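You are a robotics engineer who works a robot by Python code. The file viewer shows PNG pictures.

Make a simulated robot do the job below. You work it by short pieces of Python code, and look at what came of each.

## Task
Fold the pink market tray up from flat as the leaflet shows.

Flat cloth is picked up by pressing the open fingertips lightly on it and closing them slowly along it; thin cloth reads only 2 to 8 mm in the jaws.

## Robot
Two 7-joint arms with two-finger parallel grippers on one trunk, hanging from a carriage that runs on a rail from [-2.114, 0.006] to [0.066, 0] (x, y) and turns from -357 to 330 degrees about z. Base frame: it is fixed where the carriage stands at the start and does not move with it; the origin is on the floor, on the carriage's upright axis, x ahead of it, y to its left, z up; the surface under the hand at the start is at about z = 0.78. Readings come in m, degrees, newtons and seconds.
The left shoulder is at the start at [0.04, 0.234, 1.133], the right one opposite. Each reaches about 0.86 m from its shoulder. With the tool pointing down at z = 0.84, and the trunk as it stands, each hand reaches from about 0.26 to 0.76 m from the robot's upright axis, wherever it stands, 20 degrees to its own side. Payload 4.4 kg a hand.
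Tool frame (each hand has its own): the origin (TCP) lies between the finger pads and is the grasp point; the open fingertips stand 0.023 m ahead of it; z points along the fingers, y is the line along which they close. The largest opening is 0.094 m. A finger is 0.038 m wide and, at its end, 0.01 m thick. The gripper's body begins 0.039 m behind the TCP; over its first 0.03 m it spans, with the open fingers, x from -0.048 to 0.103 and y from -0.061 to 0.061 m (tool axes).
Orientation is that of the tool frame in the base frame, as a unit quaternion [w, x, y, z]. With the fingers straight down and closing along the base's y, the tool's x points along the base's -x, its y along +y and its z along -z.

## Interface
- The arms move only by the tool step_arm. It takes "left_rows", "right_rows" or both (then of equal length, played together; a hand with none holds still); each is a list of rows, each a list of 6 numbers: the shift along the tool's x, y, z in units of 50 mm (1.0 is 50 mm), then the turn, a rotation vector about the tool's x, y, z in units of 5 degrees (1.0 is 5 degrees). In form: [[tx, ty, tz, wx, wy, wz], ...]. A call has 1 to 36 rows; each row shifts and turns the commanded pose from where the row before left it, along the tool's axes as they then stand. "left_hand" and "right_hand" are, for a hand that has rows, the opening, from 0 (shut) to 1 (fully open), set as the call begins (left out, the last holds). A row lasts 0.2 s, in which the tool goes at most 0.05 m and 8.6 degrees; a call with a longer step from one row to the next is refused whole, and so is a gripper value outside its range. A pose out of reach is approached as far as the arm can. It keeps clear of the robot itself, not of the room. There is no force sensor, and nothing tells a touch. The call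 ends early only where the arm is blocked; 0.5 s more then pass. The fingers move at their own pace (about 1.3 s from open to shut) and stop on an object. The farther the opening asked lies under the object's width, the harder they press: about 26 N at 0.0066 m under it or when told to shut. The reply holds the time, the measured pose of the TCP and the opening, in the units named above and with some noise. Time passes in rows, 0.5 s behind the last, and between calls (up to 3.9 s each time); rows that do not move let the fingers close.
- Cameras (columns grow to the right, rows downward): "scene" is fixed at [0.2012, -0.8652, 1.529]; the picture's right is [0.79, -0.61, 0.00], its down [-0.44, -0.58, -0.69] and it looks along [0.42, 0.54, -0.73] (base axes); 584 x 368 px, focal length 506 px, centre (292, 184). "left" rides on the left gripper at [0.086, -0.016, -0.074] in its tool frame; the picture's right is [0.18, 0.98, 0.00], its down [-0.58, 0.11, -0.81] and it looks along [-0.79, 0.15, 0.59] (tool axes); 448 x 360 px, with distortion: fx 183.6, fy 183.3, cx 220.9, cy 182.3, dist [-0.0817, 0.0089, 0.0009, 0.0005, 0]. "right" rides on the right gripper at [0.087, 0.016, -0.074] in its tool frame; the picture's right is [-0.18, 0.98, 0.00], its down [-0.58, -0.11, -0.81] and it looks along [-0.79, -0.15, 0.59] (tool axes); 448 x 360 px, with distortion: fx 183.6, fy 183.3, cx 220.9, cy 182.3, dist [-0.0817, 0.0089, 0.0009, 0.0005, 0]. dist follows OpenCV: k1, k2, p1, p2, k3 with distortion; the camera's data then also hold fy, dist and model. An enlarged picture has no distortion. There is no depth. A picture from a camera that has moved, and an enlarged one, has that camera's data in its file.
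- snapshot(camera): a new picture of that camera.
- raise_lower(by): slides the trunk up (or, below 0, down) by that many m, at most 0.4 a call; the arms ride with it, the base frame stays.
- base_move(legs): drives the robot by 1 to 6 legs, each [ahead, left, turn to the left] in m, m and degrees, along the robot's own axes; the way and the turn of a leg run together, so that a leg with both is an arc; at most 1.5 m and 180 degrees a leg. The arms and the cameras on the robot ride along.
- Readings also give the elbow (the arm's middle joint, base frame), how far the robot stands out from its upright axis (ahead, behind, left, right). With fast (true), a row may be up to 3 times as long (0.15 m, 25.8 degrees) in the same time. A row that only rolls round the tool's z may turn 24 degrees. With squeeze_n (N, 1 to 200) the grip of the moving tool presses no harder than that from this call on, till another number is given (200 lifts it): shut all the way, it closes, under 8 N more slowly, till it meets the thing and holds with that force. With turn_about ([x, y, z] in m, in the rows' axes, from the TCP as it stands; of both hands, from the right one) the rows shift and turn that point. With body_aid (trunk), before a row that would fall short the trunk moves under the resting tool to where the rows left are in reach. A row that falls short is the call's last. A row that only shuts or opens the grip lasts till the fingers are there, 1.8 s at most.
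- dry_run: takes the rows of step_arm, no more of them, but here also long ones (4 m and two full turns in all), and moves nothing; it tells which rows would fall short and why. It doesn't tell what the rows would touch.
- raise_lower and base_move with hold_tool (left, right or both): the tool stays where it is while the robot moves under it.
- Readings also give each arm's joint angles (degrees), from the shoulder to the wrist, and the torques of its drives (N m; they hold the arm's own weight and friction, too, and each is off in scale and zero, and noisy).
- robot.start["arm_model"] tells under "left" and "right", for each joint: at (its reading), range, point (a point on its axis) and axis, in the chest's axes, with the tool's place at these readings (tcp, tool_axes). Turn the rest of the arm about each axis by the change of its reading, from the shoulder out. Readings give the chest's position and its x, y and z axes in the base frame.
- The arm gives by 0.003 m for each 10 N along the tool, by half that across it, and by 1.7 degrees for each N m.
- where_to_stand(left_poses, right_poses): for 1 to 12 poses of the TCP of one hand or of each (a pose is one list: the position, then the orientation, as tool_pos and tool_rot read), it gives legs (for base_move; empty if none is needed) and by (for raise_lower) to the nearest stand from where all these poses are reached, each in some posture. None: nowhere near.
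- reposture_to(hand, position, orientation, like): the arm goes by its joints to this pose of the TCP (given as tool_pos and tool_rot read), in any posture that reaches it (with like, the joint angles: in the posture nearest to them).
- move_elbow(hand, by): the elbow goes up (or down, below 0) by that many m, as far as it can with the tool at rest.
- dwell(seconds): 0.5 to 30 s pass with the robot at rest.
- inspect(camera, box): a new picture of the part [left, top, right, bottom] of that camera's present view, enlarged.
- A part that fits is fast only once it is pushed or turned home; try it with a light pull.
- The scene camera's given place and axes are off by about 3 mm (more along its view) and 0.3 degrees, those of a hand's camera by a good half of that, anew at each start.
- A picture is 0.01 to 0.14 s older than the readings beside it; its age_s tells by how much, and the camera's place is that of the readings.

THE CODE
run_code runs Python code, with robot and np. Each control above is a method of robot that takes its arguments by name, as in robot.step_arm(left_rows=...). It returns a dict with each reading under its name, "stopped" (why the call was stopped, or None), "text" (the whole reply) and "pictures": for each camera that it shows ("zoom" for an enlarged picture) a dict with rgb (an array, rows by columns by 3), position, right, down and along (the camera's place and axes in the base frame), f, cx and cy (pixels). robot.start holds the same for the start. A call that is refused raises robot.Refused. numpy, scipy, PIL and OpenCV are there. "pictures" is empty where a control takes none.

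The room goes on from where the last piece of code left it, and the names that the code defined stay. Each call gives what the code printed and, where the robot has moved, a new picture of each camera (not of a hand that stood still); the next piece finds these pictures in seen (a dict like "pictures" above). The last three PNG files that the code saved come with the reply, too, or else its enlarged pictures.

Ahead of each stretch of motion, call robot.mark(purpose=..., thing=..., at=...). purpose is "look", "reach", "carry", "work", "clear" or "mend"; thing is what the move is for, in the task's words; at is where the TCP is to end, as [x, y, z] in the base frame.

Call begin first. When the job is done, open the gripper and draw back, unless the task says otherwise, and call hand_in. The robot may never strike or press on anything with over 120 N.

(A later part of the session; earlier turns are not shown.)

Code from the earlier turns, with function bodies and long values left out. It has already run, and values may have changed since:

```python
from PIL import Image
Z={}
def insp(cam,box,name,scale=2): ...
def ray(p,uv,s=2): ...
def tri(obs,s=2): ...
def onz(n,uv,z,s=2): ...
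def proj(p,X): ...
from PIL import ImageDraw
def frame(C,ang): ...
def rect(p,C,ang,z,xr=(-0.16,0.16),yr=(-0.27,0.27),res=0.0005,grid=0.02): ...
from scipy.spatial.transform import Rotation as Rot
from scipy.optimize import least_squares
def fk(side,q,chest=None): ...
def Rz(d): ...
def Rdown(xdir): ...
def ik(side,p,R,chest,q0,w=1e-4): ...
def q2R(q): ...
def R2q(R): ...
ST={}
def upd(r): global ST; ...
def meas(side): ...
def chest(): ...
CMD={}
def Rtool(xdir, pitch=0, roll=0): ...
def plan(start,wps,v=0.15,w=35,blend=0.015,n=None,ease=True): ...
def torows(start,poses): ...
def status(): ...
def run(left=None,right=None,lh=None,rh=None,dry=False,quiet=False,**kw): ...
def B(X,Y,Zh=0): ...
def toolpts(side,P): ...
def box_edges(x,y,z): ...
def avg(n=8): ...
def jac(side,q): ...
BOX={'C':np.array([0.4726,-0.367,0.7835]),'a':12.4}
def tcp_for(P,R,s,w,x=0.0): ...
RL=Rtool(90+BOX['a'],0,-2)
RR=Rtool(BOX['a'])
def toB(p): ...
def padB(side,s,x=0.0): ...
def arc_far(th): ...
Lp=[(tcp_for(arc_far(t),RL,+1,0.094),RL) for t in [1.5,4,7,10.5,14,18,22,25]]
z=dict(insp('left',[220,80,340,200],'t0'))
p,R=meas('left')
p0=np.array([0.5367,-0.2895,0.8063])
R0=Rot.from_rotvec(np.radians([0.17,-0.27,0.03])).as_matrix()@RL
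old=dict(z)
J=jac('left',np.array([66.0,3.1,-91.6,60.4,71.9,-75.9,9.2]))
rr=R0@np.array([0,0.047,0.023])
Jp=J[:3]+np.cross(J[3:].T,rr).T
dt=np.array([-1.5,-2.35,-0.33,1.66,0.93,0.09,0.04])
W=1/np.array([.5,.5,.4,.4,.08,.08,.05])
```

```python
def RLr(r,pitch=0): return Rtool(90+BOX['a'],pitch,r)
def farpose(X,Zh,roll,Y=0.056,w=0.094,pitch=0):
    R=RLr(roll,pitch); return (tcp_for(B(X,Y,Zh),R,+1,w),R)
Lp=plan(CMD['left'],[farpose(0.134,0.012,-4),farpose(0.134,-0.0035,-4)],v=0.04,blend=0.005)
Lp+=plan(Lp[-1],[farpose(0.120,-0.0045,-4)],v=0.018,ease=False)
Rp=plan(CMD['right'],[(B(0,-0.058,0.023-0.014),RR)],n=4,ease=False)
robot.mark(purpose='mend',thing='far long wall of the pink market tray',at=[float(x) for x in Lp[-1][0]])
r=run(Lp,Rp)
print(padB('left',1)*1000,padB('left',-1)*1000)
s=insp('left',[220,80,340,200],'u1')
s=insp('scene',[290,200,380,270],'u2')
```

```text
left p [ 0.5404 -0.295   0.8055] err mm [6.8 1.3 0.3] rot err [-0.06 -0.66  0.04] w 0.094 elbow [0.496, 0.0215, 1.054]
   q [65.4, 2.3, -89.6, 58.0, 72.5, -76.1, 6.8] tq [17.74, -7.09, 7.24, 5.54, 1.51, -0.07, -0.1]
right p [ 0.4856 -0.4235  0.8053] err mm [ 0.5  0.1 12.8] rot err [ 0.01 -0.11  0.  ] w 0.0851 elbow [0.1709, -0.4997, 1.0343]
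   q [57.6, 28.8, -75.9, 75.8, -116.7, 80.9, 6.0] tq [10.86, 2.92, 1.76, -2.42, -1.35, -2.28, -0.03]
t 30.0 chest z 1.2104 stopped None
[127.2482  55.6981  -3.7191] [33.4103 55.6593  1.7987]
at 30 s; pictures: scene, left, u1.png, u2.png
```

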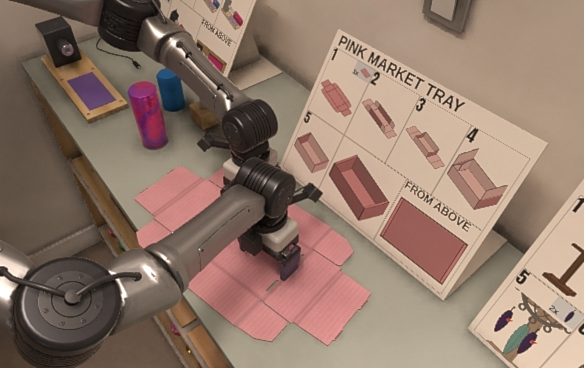

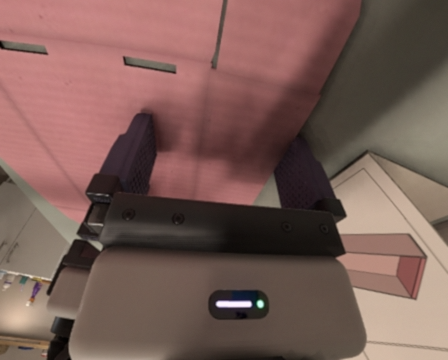

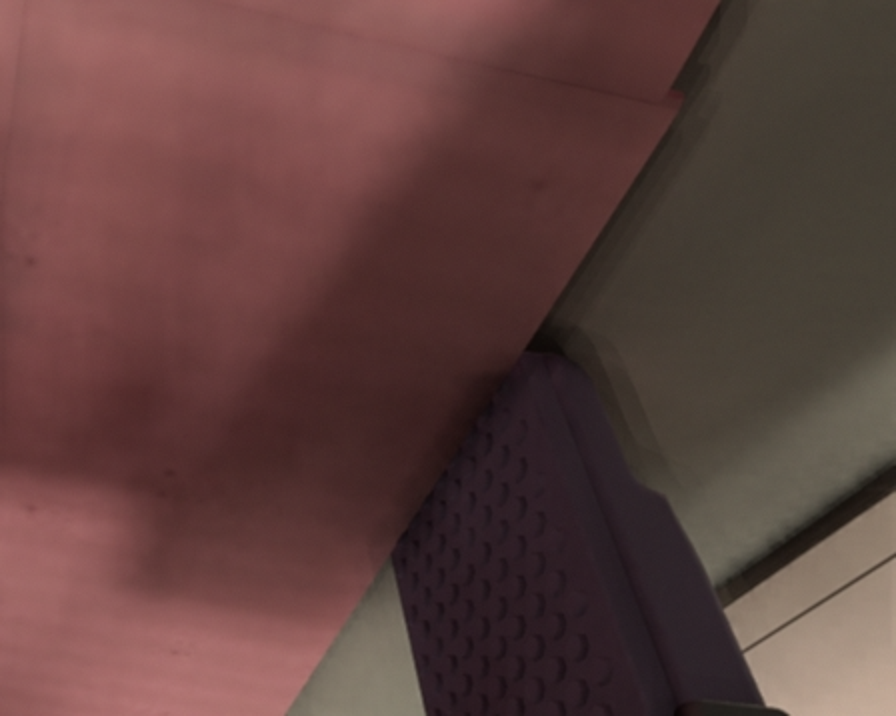

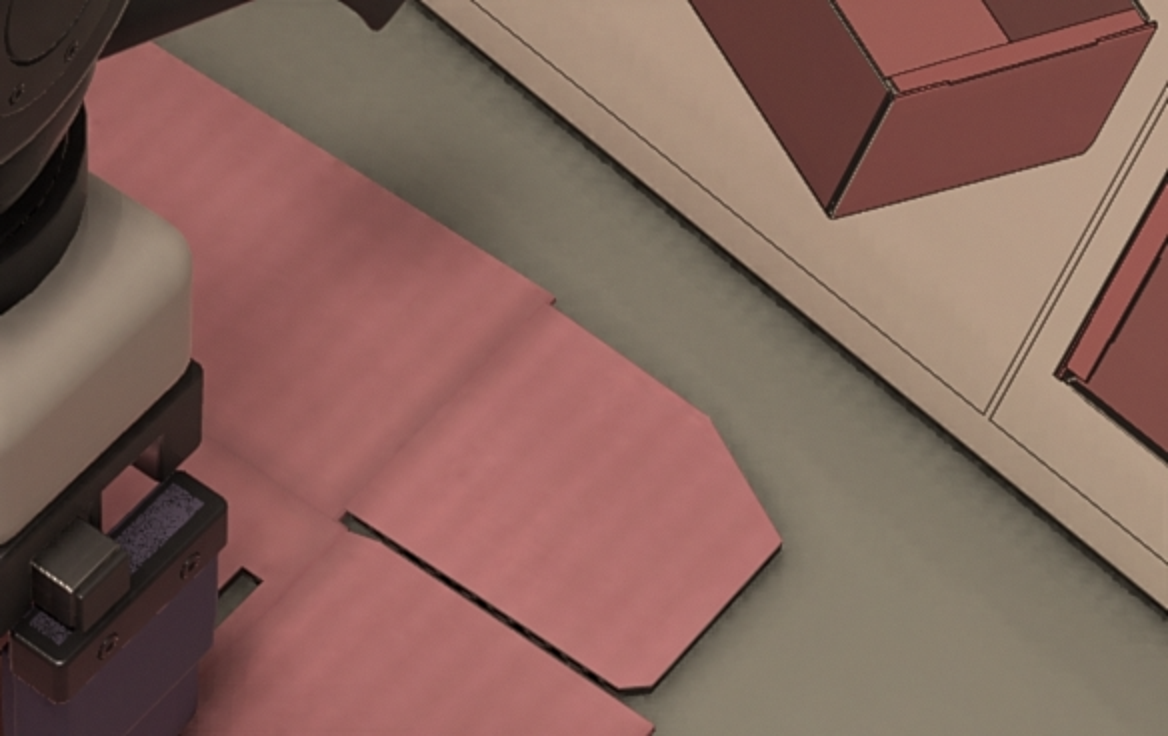

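```python
def arcF(th,roll,extra=0,**k):
    t=np.radians(th); return farpose(0.120-0.0635*(1-np.cos(t))-extra,-0.0045+0.0635*np.sin(t),roll,**k)
Lp=[arcF(2.5,-5),arcF(6,-7),arcF(10,-9)]
robot.mark(purpose='work',thing='far long wall of the pink market tray',at=[float(x) for x in Lp[-1][0]])
r=run(Lp)
print(padB('left',1)*1000,padB('left',-1)*1000)
s=insp('left',[220,80,340,200],'u1')
s=insp('scene',[290,200,380,270],'u2')
```

```text
left p [ 0.5394 -0.2942  0.8202] err mm [4.4 1.7 0.1] rot err [-0.11 -0.53 -0.01] w 0.094 elbow [0.4969, 0.0233, 1.0571]
   q [65.5, 3.2, -86.7, 57.8, 76.8, -77.9, 3.9] tq [18.56, -6.97, 7.94, 6.22, 2.06, -0.27, -0.15]
right p [ 0.4849 -0.4242  0.8054] err mm [-0.2 -0.6 12.9] rot err [0.11 0.01 0.34] w 0.0848 elbow [0.1709, -0.4997, 1.0343]
   q [57.6, 28.8, -75.9, 75.8, -116.7, 80.9, 5.7] tq [11.64, 2.15, 1.7, -2.39, -1.24, -2.26, 0.15]
t 31.0 chest z 1.2092 stopped None
[123.9541  56.6376   6.9993] [30.9887 56.7044 20.9073]
at 31 s; pictures: scene, left, u1.png, u2.png
```

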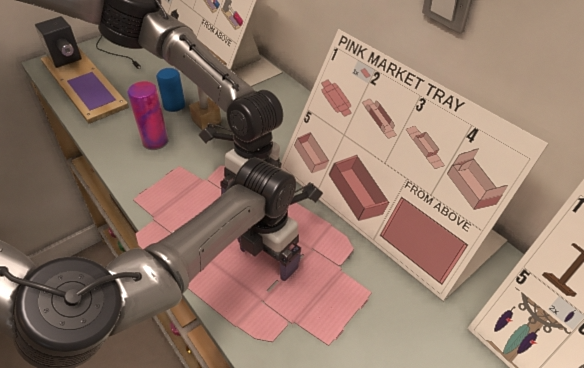

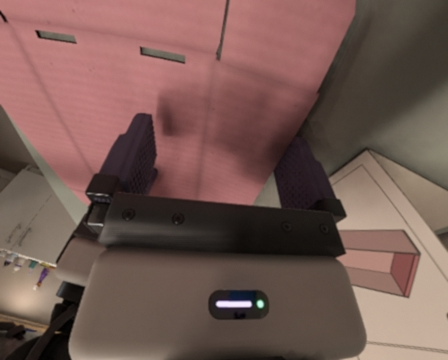

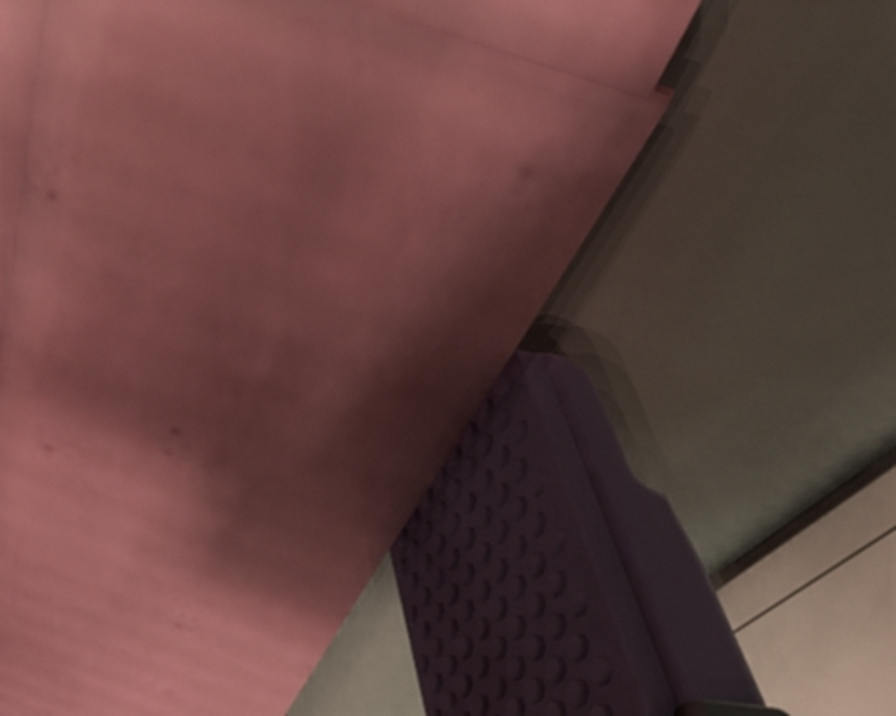

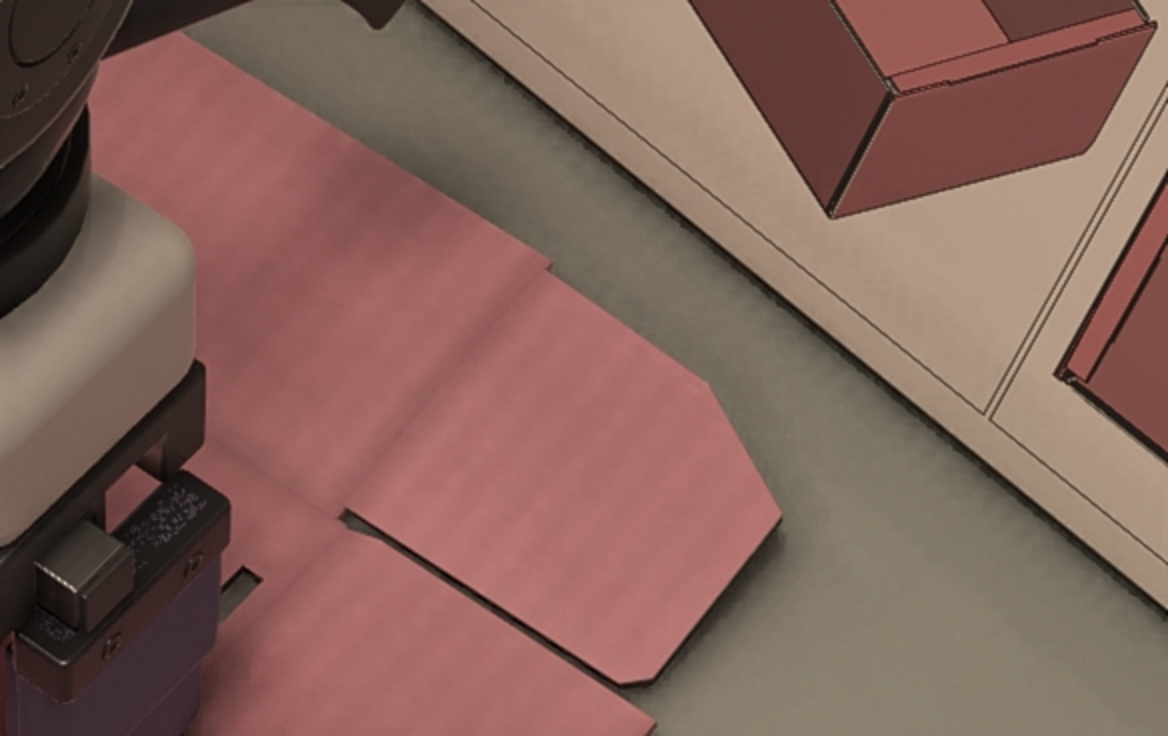

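```python
Lp=[arcF(14,-12),arcF(20,-15),arcF(26,-17,0.0005),arcF(32,-17,0.001),arcF(38,-16,0.002),arcF(42,-14,0.003)]
robot.mark(purpose='work',thing='far long wall of the pink market tray',at=[float(x) for x in Lp[-1][0]])
r=run(Lp)
print(padB('left',1)*1000,padB('left',-1)*1000)
s=insp('left',[160,20,360,220],'u1')
s=insp('scene',[200,150,380,300],'u2')
```

```text
left p [ 0.5245 -0.2985  0.8569] err mm [4.7 0.8 1.7] rot err [ 0.18 -0.91  0.26] w 0.094 elbow [0.5051, 0.028, 1.0685]
   q [67.6, 4.4, -85.1, 62.0, 81.9, -80.7, 6.0] tq [18.21, -7.03, 7.76, 5.78, 1.69, 0.55, -0.27]
right p [ 0.485  -0.4243  0.8054] err mm [-0.1 -0.7 12.9] rot err [-0.11 -0.01  0.34] w 0.0848 elbow [0.1709, -0.4997, 1.0343]
   q [57.7, 28.8, -75.9, 75.7, -116.7, 80.9, 5.5] tq [10.86, 2.02, 1.72, -2.16, -0.89, -2.22, 0.17]
t 32.6 chest z 1.2091 stopped None
[105.9797  55.9333  40.3675] [14.4156 55.5177 61.6241]
at 33 s; pictures: scene, left, u1.png, u2.png
```

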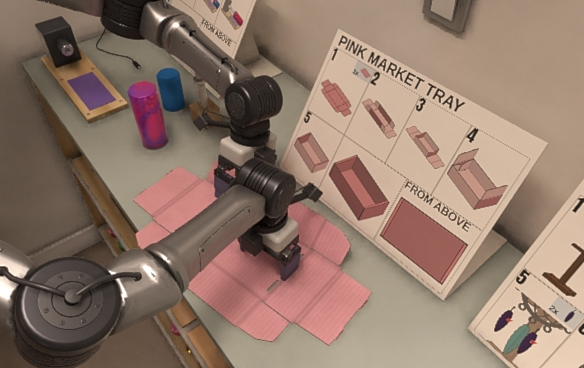

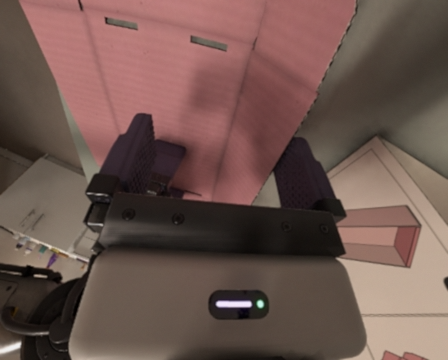

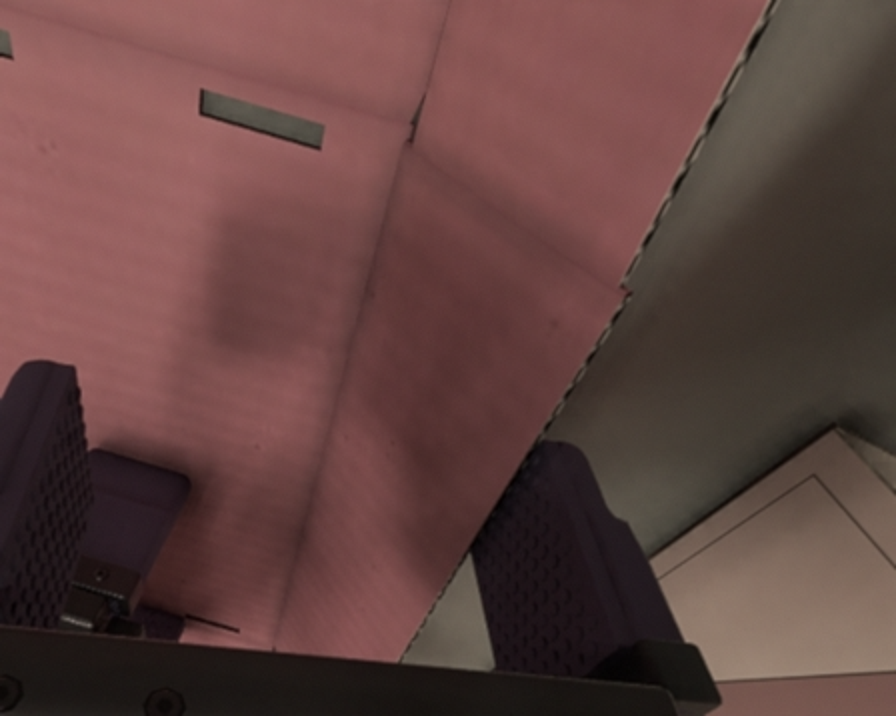

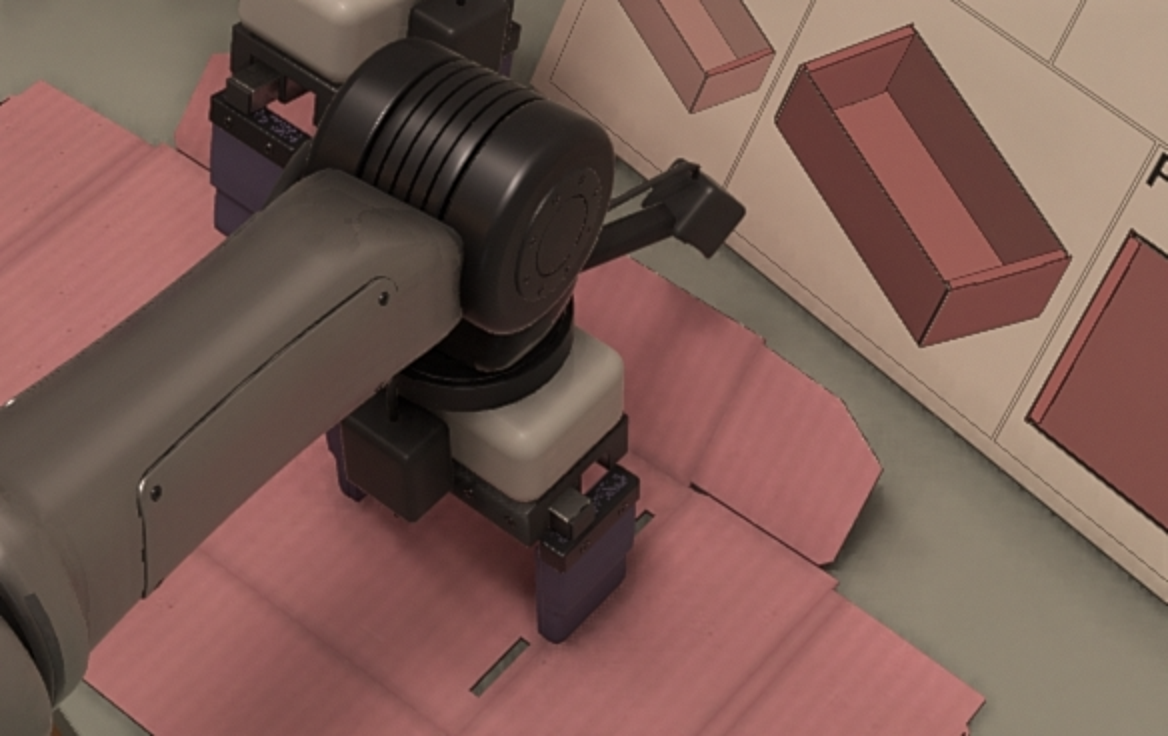

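```python
def force(side,dt,s=1,q=None):
    q=np.array(ST[side+'_joint angles']) if q is None else q
    J=jac(side,q);R=meas(side)[1]
    rr=R@np.array([0,s*ST[side+'_gripper_width']/2,0.023]);Jp=J[:3]+np.cross(J[3:].T,rr).T
    W=1/np.array([.5,.5,.4,.4,.12,.12,.08])
    F=np.linalg.lstsq(-Jp.T*W[:,None],np.array(dt)*W,rcond=None)[0]
    return Rz(-BOX['a'])@F, np.array(dt)+Jp.T@F
print(force('left',[-3.3,-4.6,-0.8,2.6,1.45,0.55,-0.12]))
print(force('left',[-2.5,-4.2,-0.1,3.2,1.9,-0.27,0.0]))
rect(Z['u2'],BOX['C'],np.radians(BOX['a']),0.782,xr=(-0.08,0.16),yr=(-0.25,0.0),res=0.00025,grid=0.01).save('r1.png')
rect(Z['u1'],BOX['C'],np.radians(BOX['a']),0.7796,xr=(-0.08,0.16),yr=(-0.05,0.2),res=0.00025,grid=0.01).save('r3.png')
```

```text
(array([7.661 , 2.0061, 3.1927]), array([ 0.2315,  0.377 , -0.2782,  0.2032,  0.0535,  0.0345, -0.0276]))
(array([ 9.2562, -2.4448, -1.4071]), array([ 0.087 ,  0.6184,  0.0147,  0.0798,  0.1086,  0.005 , -0.1169]))
at 33 s; pictures: r1.png, r3.png
```

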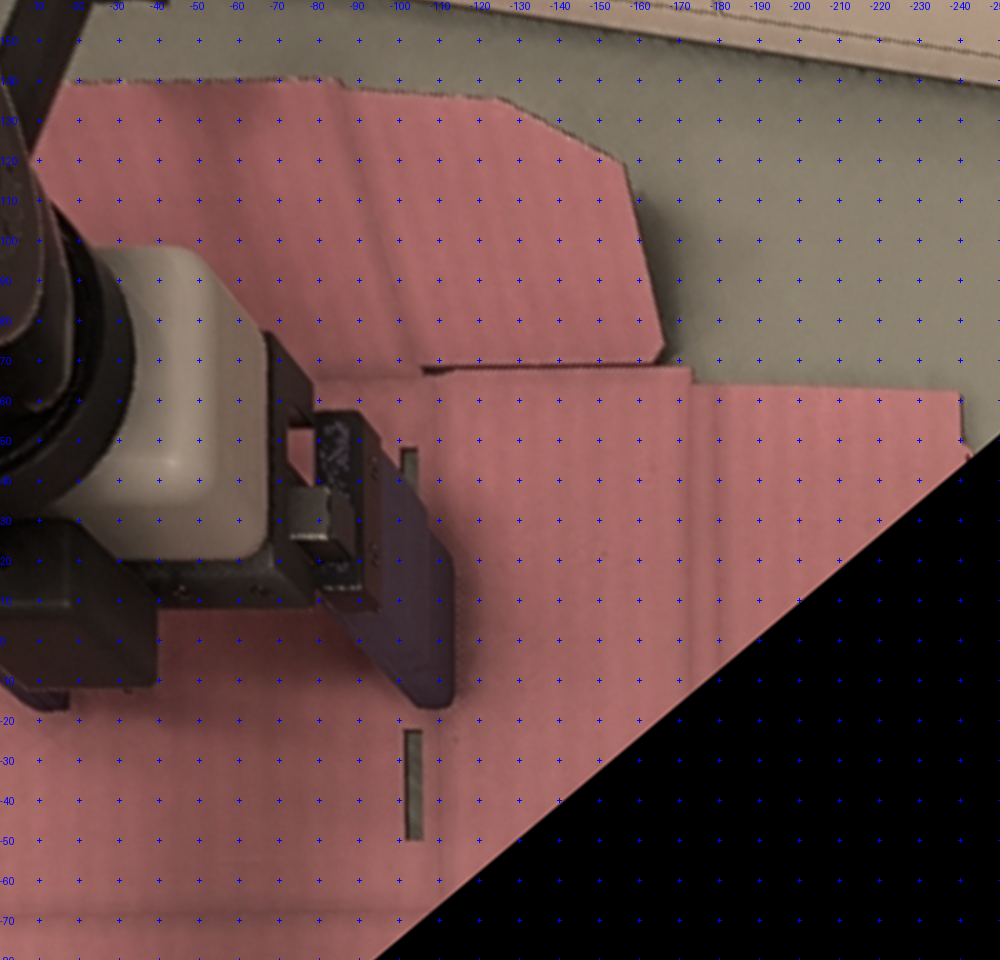

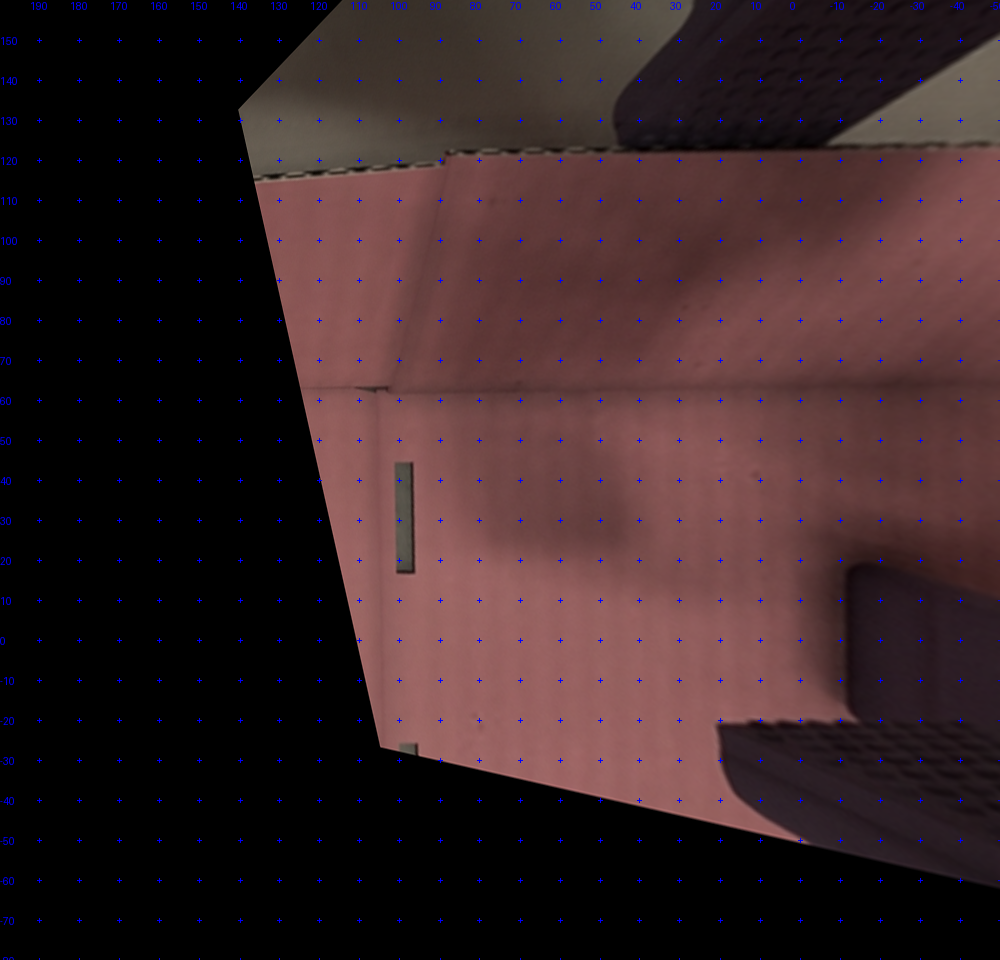

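```python
BOX['a']=12.4
W=[(0.097,0.046,-16),(0.087,0.050,-14),(0.074,0.051,-10),(0.0605,0.050,-4),(0.049,0.0485,-2),(0.0405,0.046,-2)]
Lp=plan(CMD['left'],[farpose(*x) for x in W],v=0.04,w=20,blend=0.003)
r=run(Lp,dry=True)
if 'every row is in reach' in r['text']:
    robot.mark(purpose='work',thing='far long wall of the pink market tray',at=[float(x) for x in Lp[-1][0]])
    r=run(Lp)
    print(padB('left',1)*1000,padB('left',-1)*1000)
    s=insp('left',[160,20,360,220],'u1')
    s=insp('scene',[200,150,380,300],'u2')
```

```text
every row is in reach
left p [ 0.457  -0.3125  0.8552] err mm [2.  1.  1.1] rot err [-0.24 -0.23  0.2 ] w 0.094 elbow [0.4971, 0.0124, 1.0712]
   q [68.1, 1.3, -91.0, 73.8, 70.9, -81.8, 23.6] tq [18.15, -5.5, 9.6, 3.99, 0.8, 0.3, -0.24]
right p [ 0.4851 -0.4243  0.8054] err mm [ 0.  -0.7 12.9] rot err [-0.11 -0.01  0.34] w 0.0848 elbow [0.1748, -0.5001, 1.0343]
   q [57.7, 28.8, -75.9, 75.7, -116.7, 80.9, 5.5] tq [10.64, 2.73, 1.5, -2.26, -0.9, -1.91, 0.19]
t 35.4 chest z 1.2091 stopped None
[42.7104 56.6132 47.2144] [-51.2414  56.3078  50.2095]
at 35 s; pictures: scene, left, u1.png, u2.png
```

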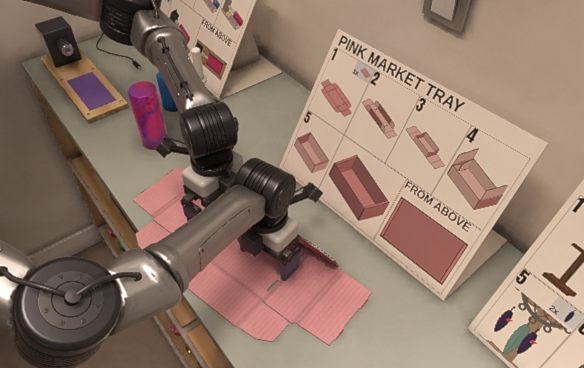

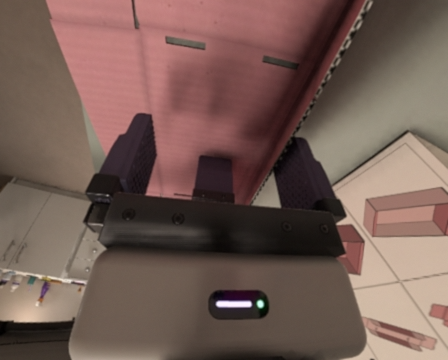

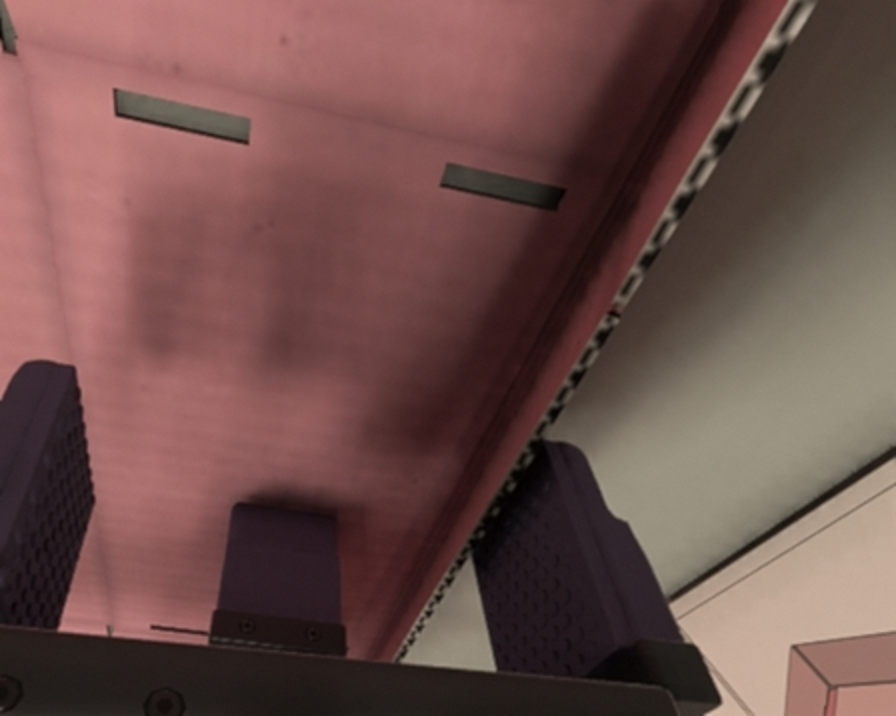

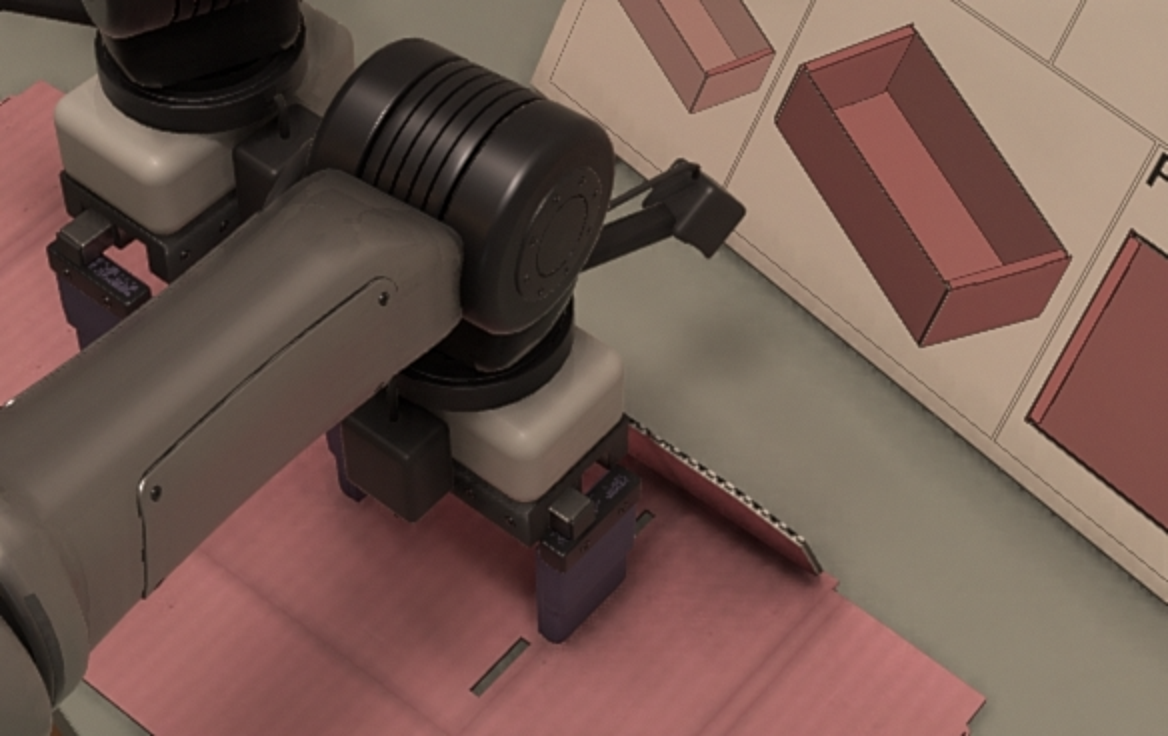

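```python
zl1=insp('left',[105,100,175,170],'k1');zl2=insp('left',[255,125,325,195],'k2')
def model(th):
    """polygons in the box frame, z=0 on the card's top; th: dict of fold angles"""
    g=lambda k: np.radians(th.get(k,0));out={};h=-0.00075
    out['floor']=np.array([[.0668,.1085,0],[.0668,-.1085,0],[-.0668,-.1085,0],[-.0668,.1085,0]])
    for sx,n in ((1,'F'),(-1,'N')):
        t=g(n);u=np.array([sx*np.cos(t),0,np.sin(t)]);nrm=np.array([-sx*np.sin(t),0,np.cos(t)]);o=np.array([sx*.0668,0,h]);ey=np.array([0,1.,0])
        out[n]=np.array([o+a*u+b*ey for a,b in [(0,.1055),(.0635,.1055),(.0635,-.1055),(0,-.1055)]])
        for sy,m in ((1,'L'),(-1,'R')):
            e=g(n+m);v=sy*ey*np.cos(e)+nrm*np.sin(e);oo=o+sy*.105*ey
            out[n+m]=np.array([oo+a*u+b*v for a,b in [(.0027,0),(.0607,0),(.0582,.0375),(.0442,.063),(.0067,.063),(.0027,.059)]])
            out['slot'+n+m]=np.array([[sx*a,sy*b,0] for a,b in [(.0215,.1),(.0487,.1),(.0487,.1043),(.0215,.1043)]])
    for sy,m in ((1,'L'),(-1,'R')):
        o=np.array([0,sy*.1085,h]);ex=np.array([1.,0,0]);t=0
        for k,L,w0,w1 in (('E',.064,.0685,.0685),('M',.0075,.064,.064),('I',.0605,.064,.0615)):
            t+=g(k+m);v=np.array([0,sy*np.cos(t),np.sin(t)])
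            out[k+m]=np.array([o+w0*ex,o+L*v+w1*ex,o+L*v-w1*ex,o-w0*ex]);o=o+L*v
        for sx in (1,-1): out['tab%s%d'%(m,sx)]=np.array([o+sx*.022*ex,o+sx*.024*ex+.003*v,o+sx*.046*ex+.003*v,o+sx*.048*ex])
    return out
def Bm(P,box=None):
    box=box or BOX; return np.atleast_2d(P)@Rz(box['a']).T+box['C']
def overlay(name,th,box=None,out=None,cam=None):
    p=cam or Z[name];im=Image.fromarray(p['rgb']);im=im.resize((im.width*2,im.height*2),Image.BICUBIC);d=ImageDraw.Draw(im)
    for k,P in model(th).items():
        W_=Bm(P,box)
        if ((W_-p['position'])@p['along']).min()<0.01: continue
        uv=proj(p,W_)*2
        d.line([tuple(x) for x in np.r_[uv,uv[:1]]],fill=(0,255,255),width=1)
    im.save((out or name+'o')+'.png')
zr1=insp('right',[115,120,185,190],'k3')
print(ST['right_gripper_width'])
```

```text
0.0848
at 35 s; pictures: k1.png, k2.png, k3.png
```

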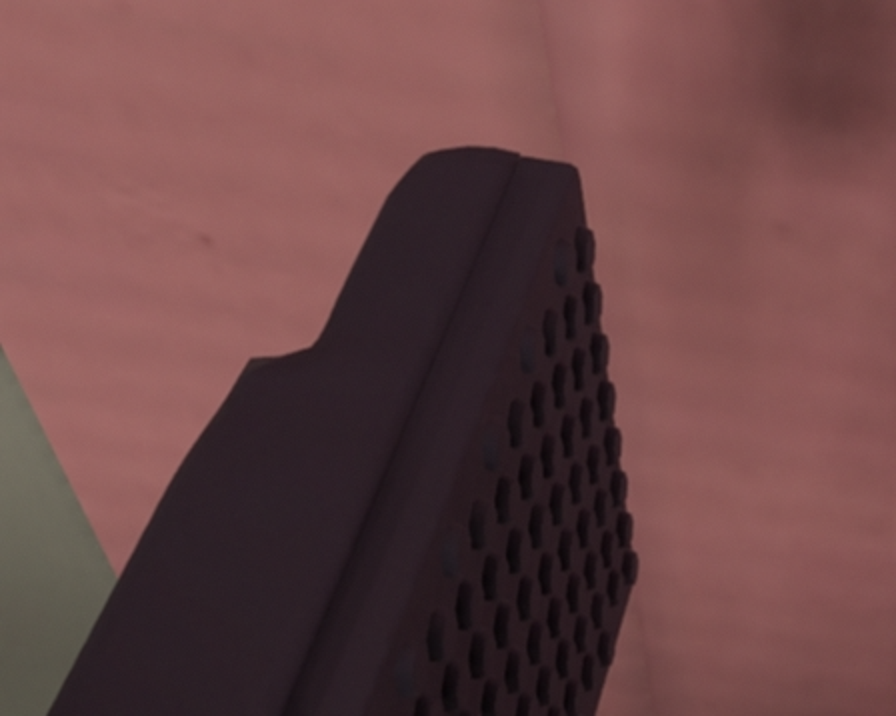

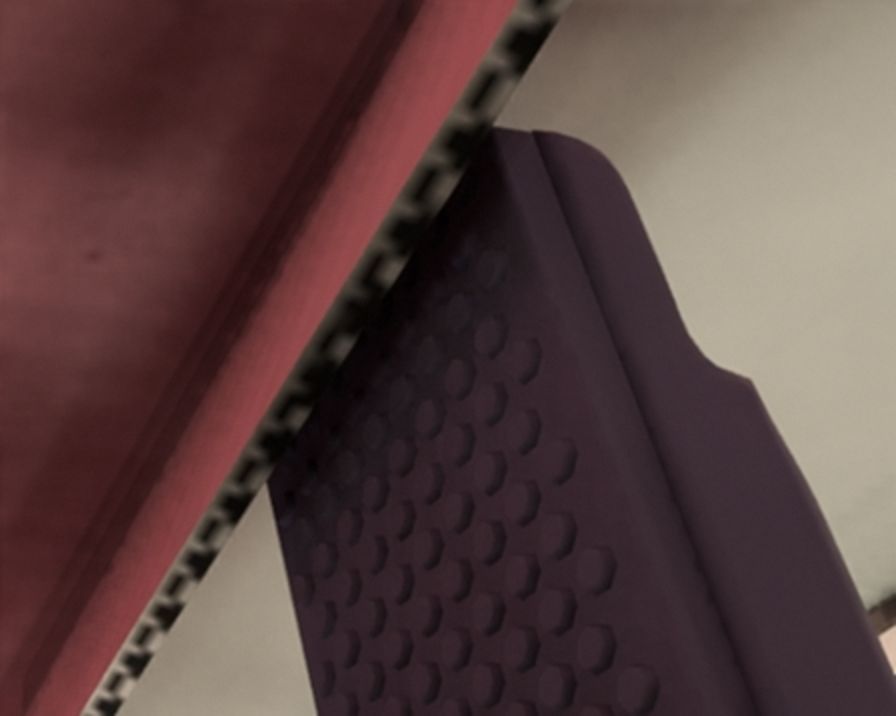

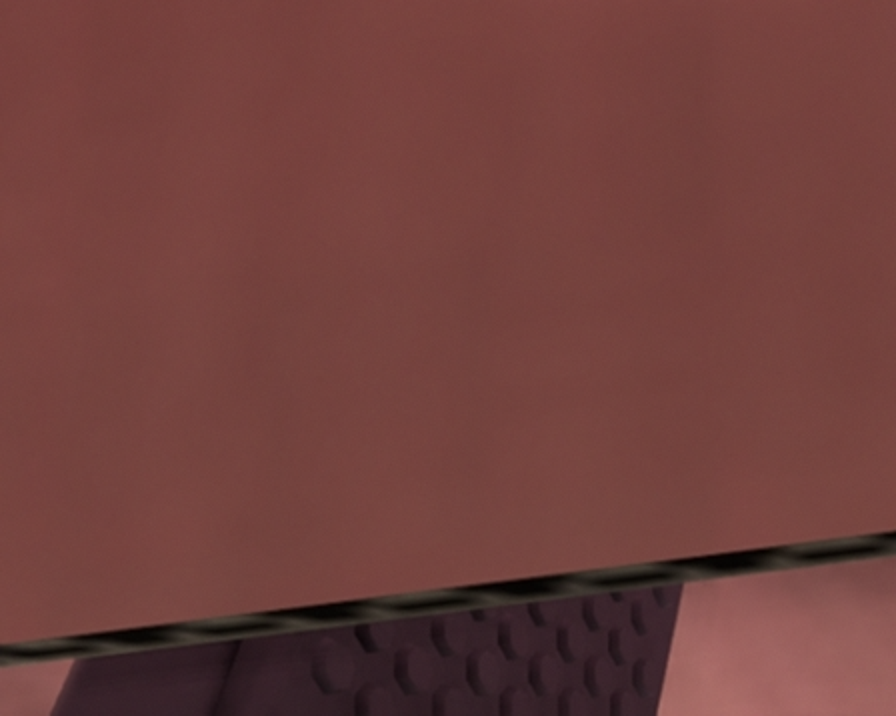

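```python
zr2=insp('right',[262,100,332,170],'k4')
```

```text
at 35 s; pictures: k4.png
```

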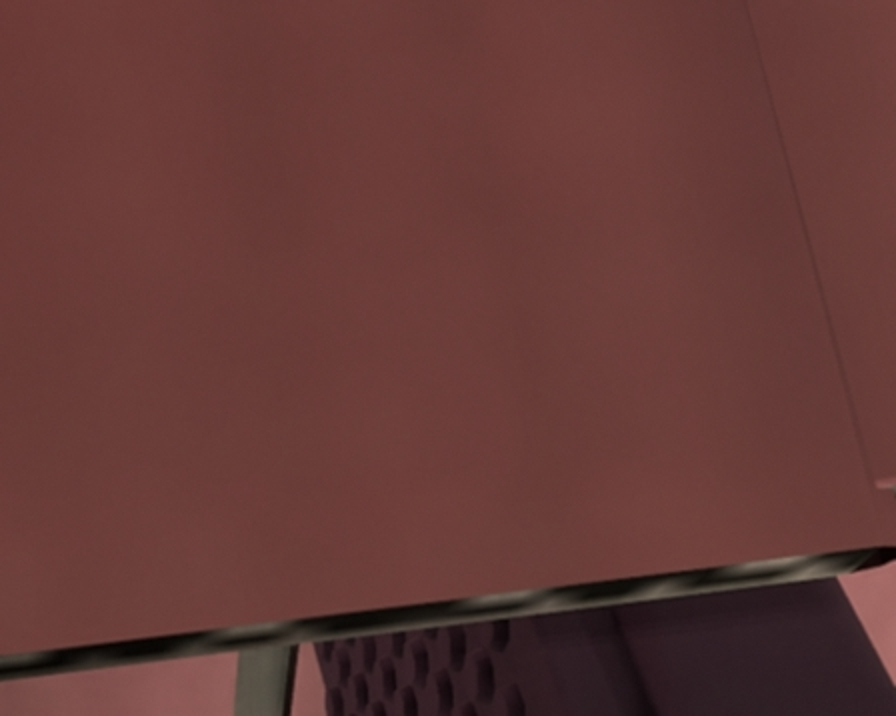

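```python
def cam_in_tool(side,z):
    p,R=meas(side);return {'position':R.T@(z['position']-p),**{k:R.T@z[k] for k in ('right','down','along')}}
CT={'left':cam_in_tool('left',zl1),'right':cam_in_tool('right',zr1)}
print(CT)
obs={'left':[('k1',(577,165),(.018,-1)),('k1',(634,590),(-.018,-1)),('t1',(432,148),(.018,1)),('t1',(178,545),(-.018,1))],
     'right':[('f2',(270,135),(.018,1)),('f2',(224,425),(-.018,1)),('ra',(80,568),(.018,-1)),('ra',(158,685),(-.018,-1))]}
for side in obs:
    def f(x):
        o=[]
        for n,uv,(fx,s) in obs[side]:
            c=dict(Z[n]);c.update(CT[side]);c['position']=c['position']+x[:3]
            o+=list((proj(c,np.array([fx,s*0.0475,0.023]))[0]-np.array(uv)/2)/c['f'])
        return np.array(o)*100
    s=least_squares(f,np.zeros(3));print(side,s.x*1000,s.fun)
```

```text
{'left': {'position': array([ 0.0863, -0.0162, -0.0751]), 'right': array([ 0.1847,  0.9827, -0.0015]), 'down': array([-0.5813,  0.108 , -0.8065]), 'along': array([-0.7925,  0.1499,  0.5912])}, 'right': {'position': array([ 0.0862,  0.0175, -0.0742]), 'right': array([-0.1831,  0.983 ,  0.0003]), 'down': array([-0.5809, -0.1079, -0.8067]), 'along': array([-0.7931, -0.1479,  0.5909])}}
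left [ 2.782  -1.4503 -0.5957] [-0.0728  0.4484 -0.1537 -0.864   0.0957  0.3365  0.1529 -0.0834]
right [-1.7716 -2.0779  2.7215] [ 0.1481  0.3667 -0.0038 -0.2696  0.0491 -0.023  -0.2659 -0.1905]
at 35 s; pictures: none, as the robot has not moved
```

```python
def fit(obs,th,free,box,show=True):
    """obs: (picture,panel,corner,uv); free: names among x,y,z,a and the fold angles"""
    def unpack(x):
        t=dict(th);b={'C':np.array(box['C'],float),'a':box['a']}
        for k,v in zip(free,x):
            if k in ('x','y','z'): b['C']['xyz'.index(k)]+=v/1000
            elif k=='a': b['a']+=v
            else: t[k]=th.get(k,0)+v
        return t,b
    def f(x):
        t,b=unpack(x);M=model(t)
        return np.concatenate([proj(Z[n],Bm(M[k][i],b))[0]*2-np.array(uv) for n,k,i,uv in obs])
    s=least_squares(f,np.zeros(len(free)));t,b=unpack(s.x)
    if show: print({k:round(v,1) for k,v in t.items()},b,'res',s.fun.round(1))
    return t,b
BL={'C':np.array([0.4716,-0.367,0.7796]),'a':13.0}
t,BL=fit([('u1','slotNL',2,(250,119)),('u1','slotNL',3,(250,119))][1:]+[('u1','slotNL',2,(114,89)),('u1','slotFL',3,(448,163)),('u1','slotFL',2,(566,189)),('u1','F',1,(615,315)),('u1','slotNR',1,(151,628))],{'F':110},['x','y','z','a','F'],BL)
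overlay('u1',t,BL)
W=[(0.052,0.049,-2),(0.066,0.050,-2),(0.076,0.050,-2)]
Lp=plan(CMD['left'],[farpose(*x) for x in W],v=0.05,w=20,blend=0.003)
robot.mark(purpose='clear',thing='far long wall of the pink market tray',at=[float(x) for x in Lp[-1][0]])
r=run(Lp)
s=insp('left',[160,20,360,220],'v1')
s=insp('scene',[200,150,380,300],'v2')
```

```text
{'F': np.float64(113.3)} {'C': array([ 0.4715, -0.3703,  0.7807]), 'a': np.float64(13.542118087672426)} res [-0.8 -0.2  0.3  0.2  0.5 -0.5  0.5 -0.6 -0.4  1.1  0.3 -1. ]
left p [ 0.4898 -0.3061  0.8593] err mm [ 0.1 -0.2  1.2] rot err [-0.14  0.27  0.03] w 0.094 elbow [0.5037, 0.018, 1.0757]
   q [69.4, 3.1, -91.0, 71.1, 73.1, -80.7, 18.9] tq [20.37, -2.77, 8.98, 3.05, 0.26, 0.01, -0.2]
right p [ 0.4851 -0.4243  0.8054] err mm [ 0.  -0.7 12.9] rot err [-0.11 -0.01  0.34] w 0.0848 elbow [0.1748, -0.5001, 1.0343]
   q [57.7, 28.7, -75.9, 75.5, -116.7, 80.8, 5.5] tq [10.14, 2.98, 1.36, -2.3, -0.85, -1.67, 0.16]
t 36.9 chest z 1.2102 stopped None
at 37 s; pictures: scene, left, u1o.png, v1.png, v2.png
```

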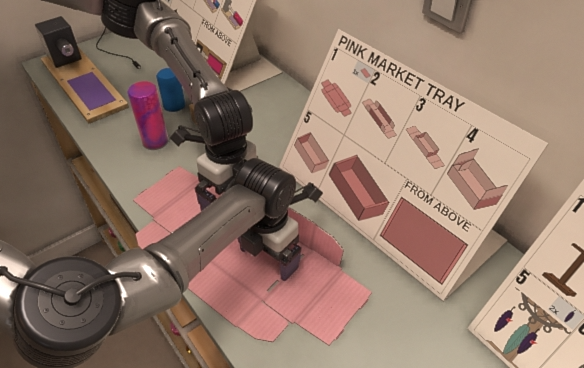

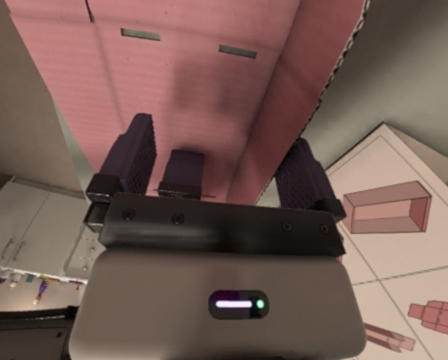

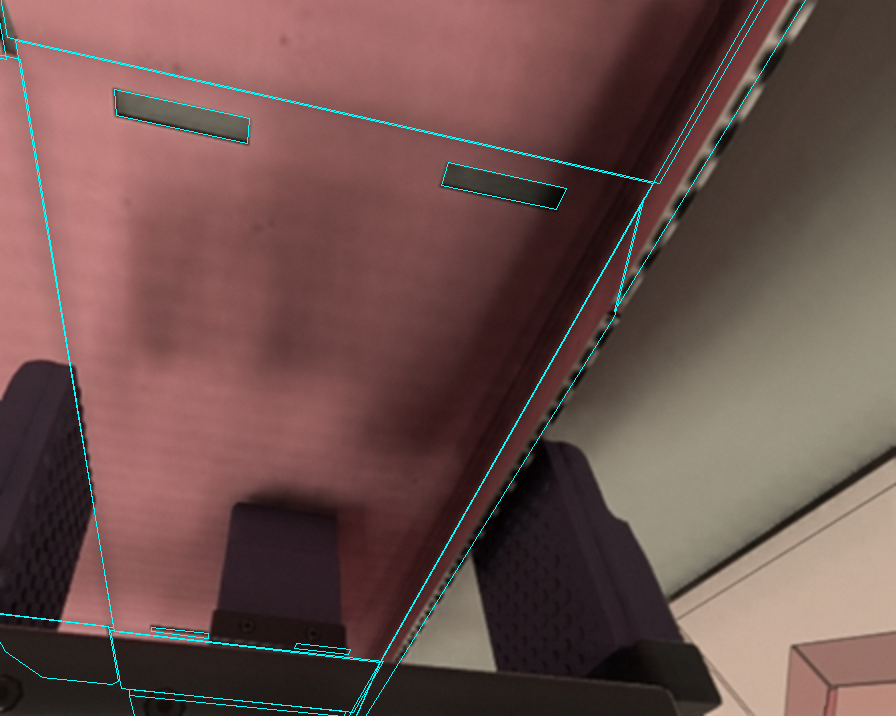

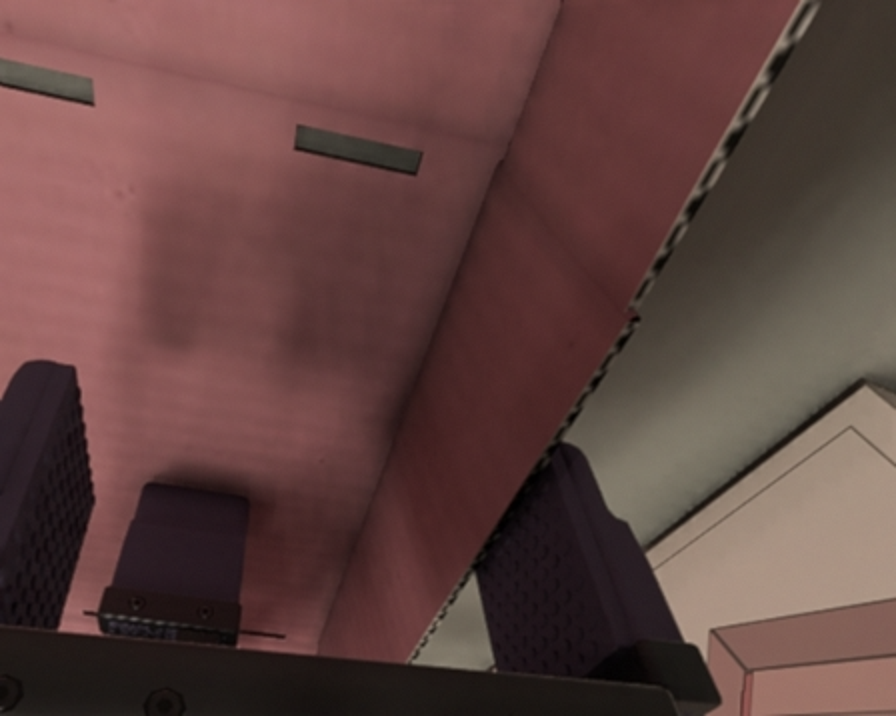

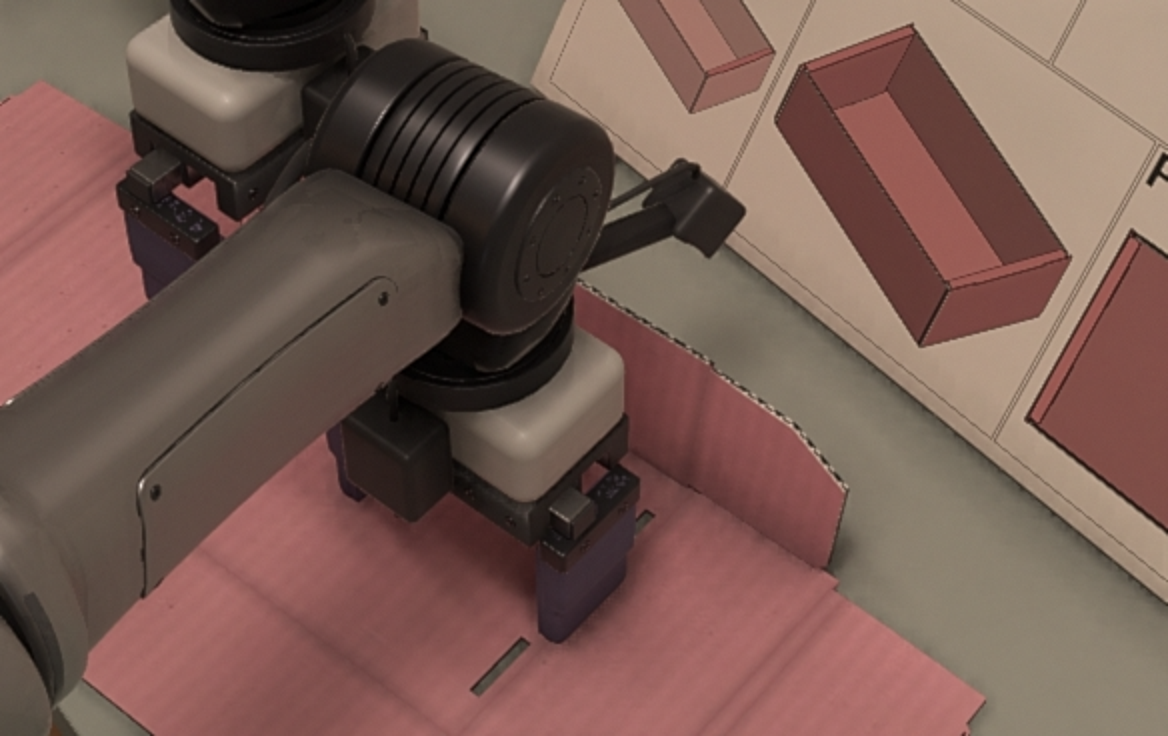

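```python
Lp=plan(CMD['left'],[farpose(0.090,0.048,-2),farpose(0.104,0.043,-2)],v=0.05,w=20,blend=0.003)
robot.mark(purpose='clear',thing='far long wall of the pink market tray',at=[float(x) for x in Lp[-1][0]])
r=run(Lp)
s=insp('left',[160,20,360,220],'w1')
s=insp('scene',[200,150,380,300],'w2')
```

```text
left p [ 0.5183 -0.301   0.8508] err mm [ 1.2 -1.1 -0.3] rot err [-0.14  0.27  0.03] w 0.094 elbow [0.5053, 0.0219, 1.0759]
   q [69.2, 3.7, -90.4, 67.0, 73.5, -79.8, 14.1] tq [20.77, -2.47, 8.44, 2.86, -0.02, 0.05, -0.13]
right p [ 0.4852 -0.4244  0.8054] err mm [ 0.1 -0.8 12.9] rot err [-0.1  -0.13  0.34] w 0.0848 elbow [0.1748, -0.5001, 1.0343]
   q [57.7, 28.7, -75.9, 75.5, -116.7, 80.7, 5.5] tq [10.03, 2.86, 1.2, -2.28, -0.84, -1.57, 0.17]
t 38.4 chest z 1.2102 stopped None
at 38 s; pictures: scene, left, w1.png, w2.png
```

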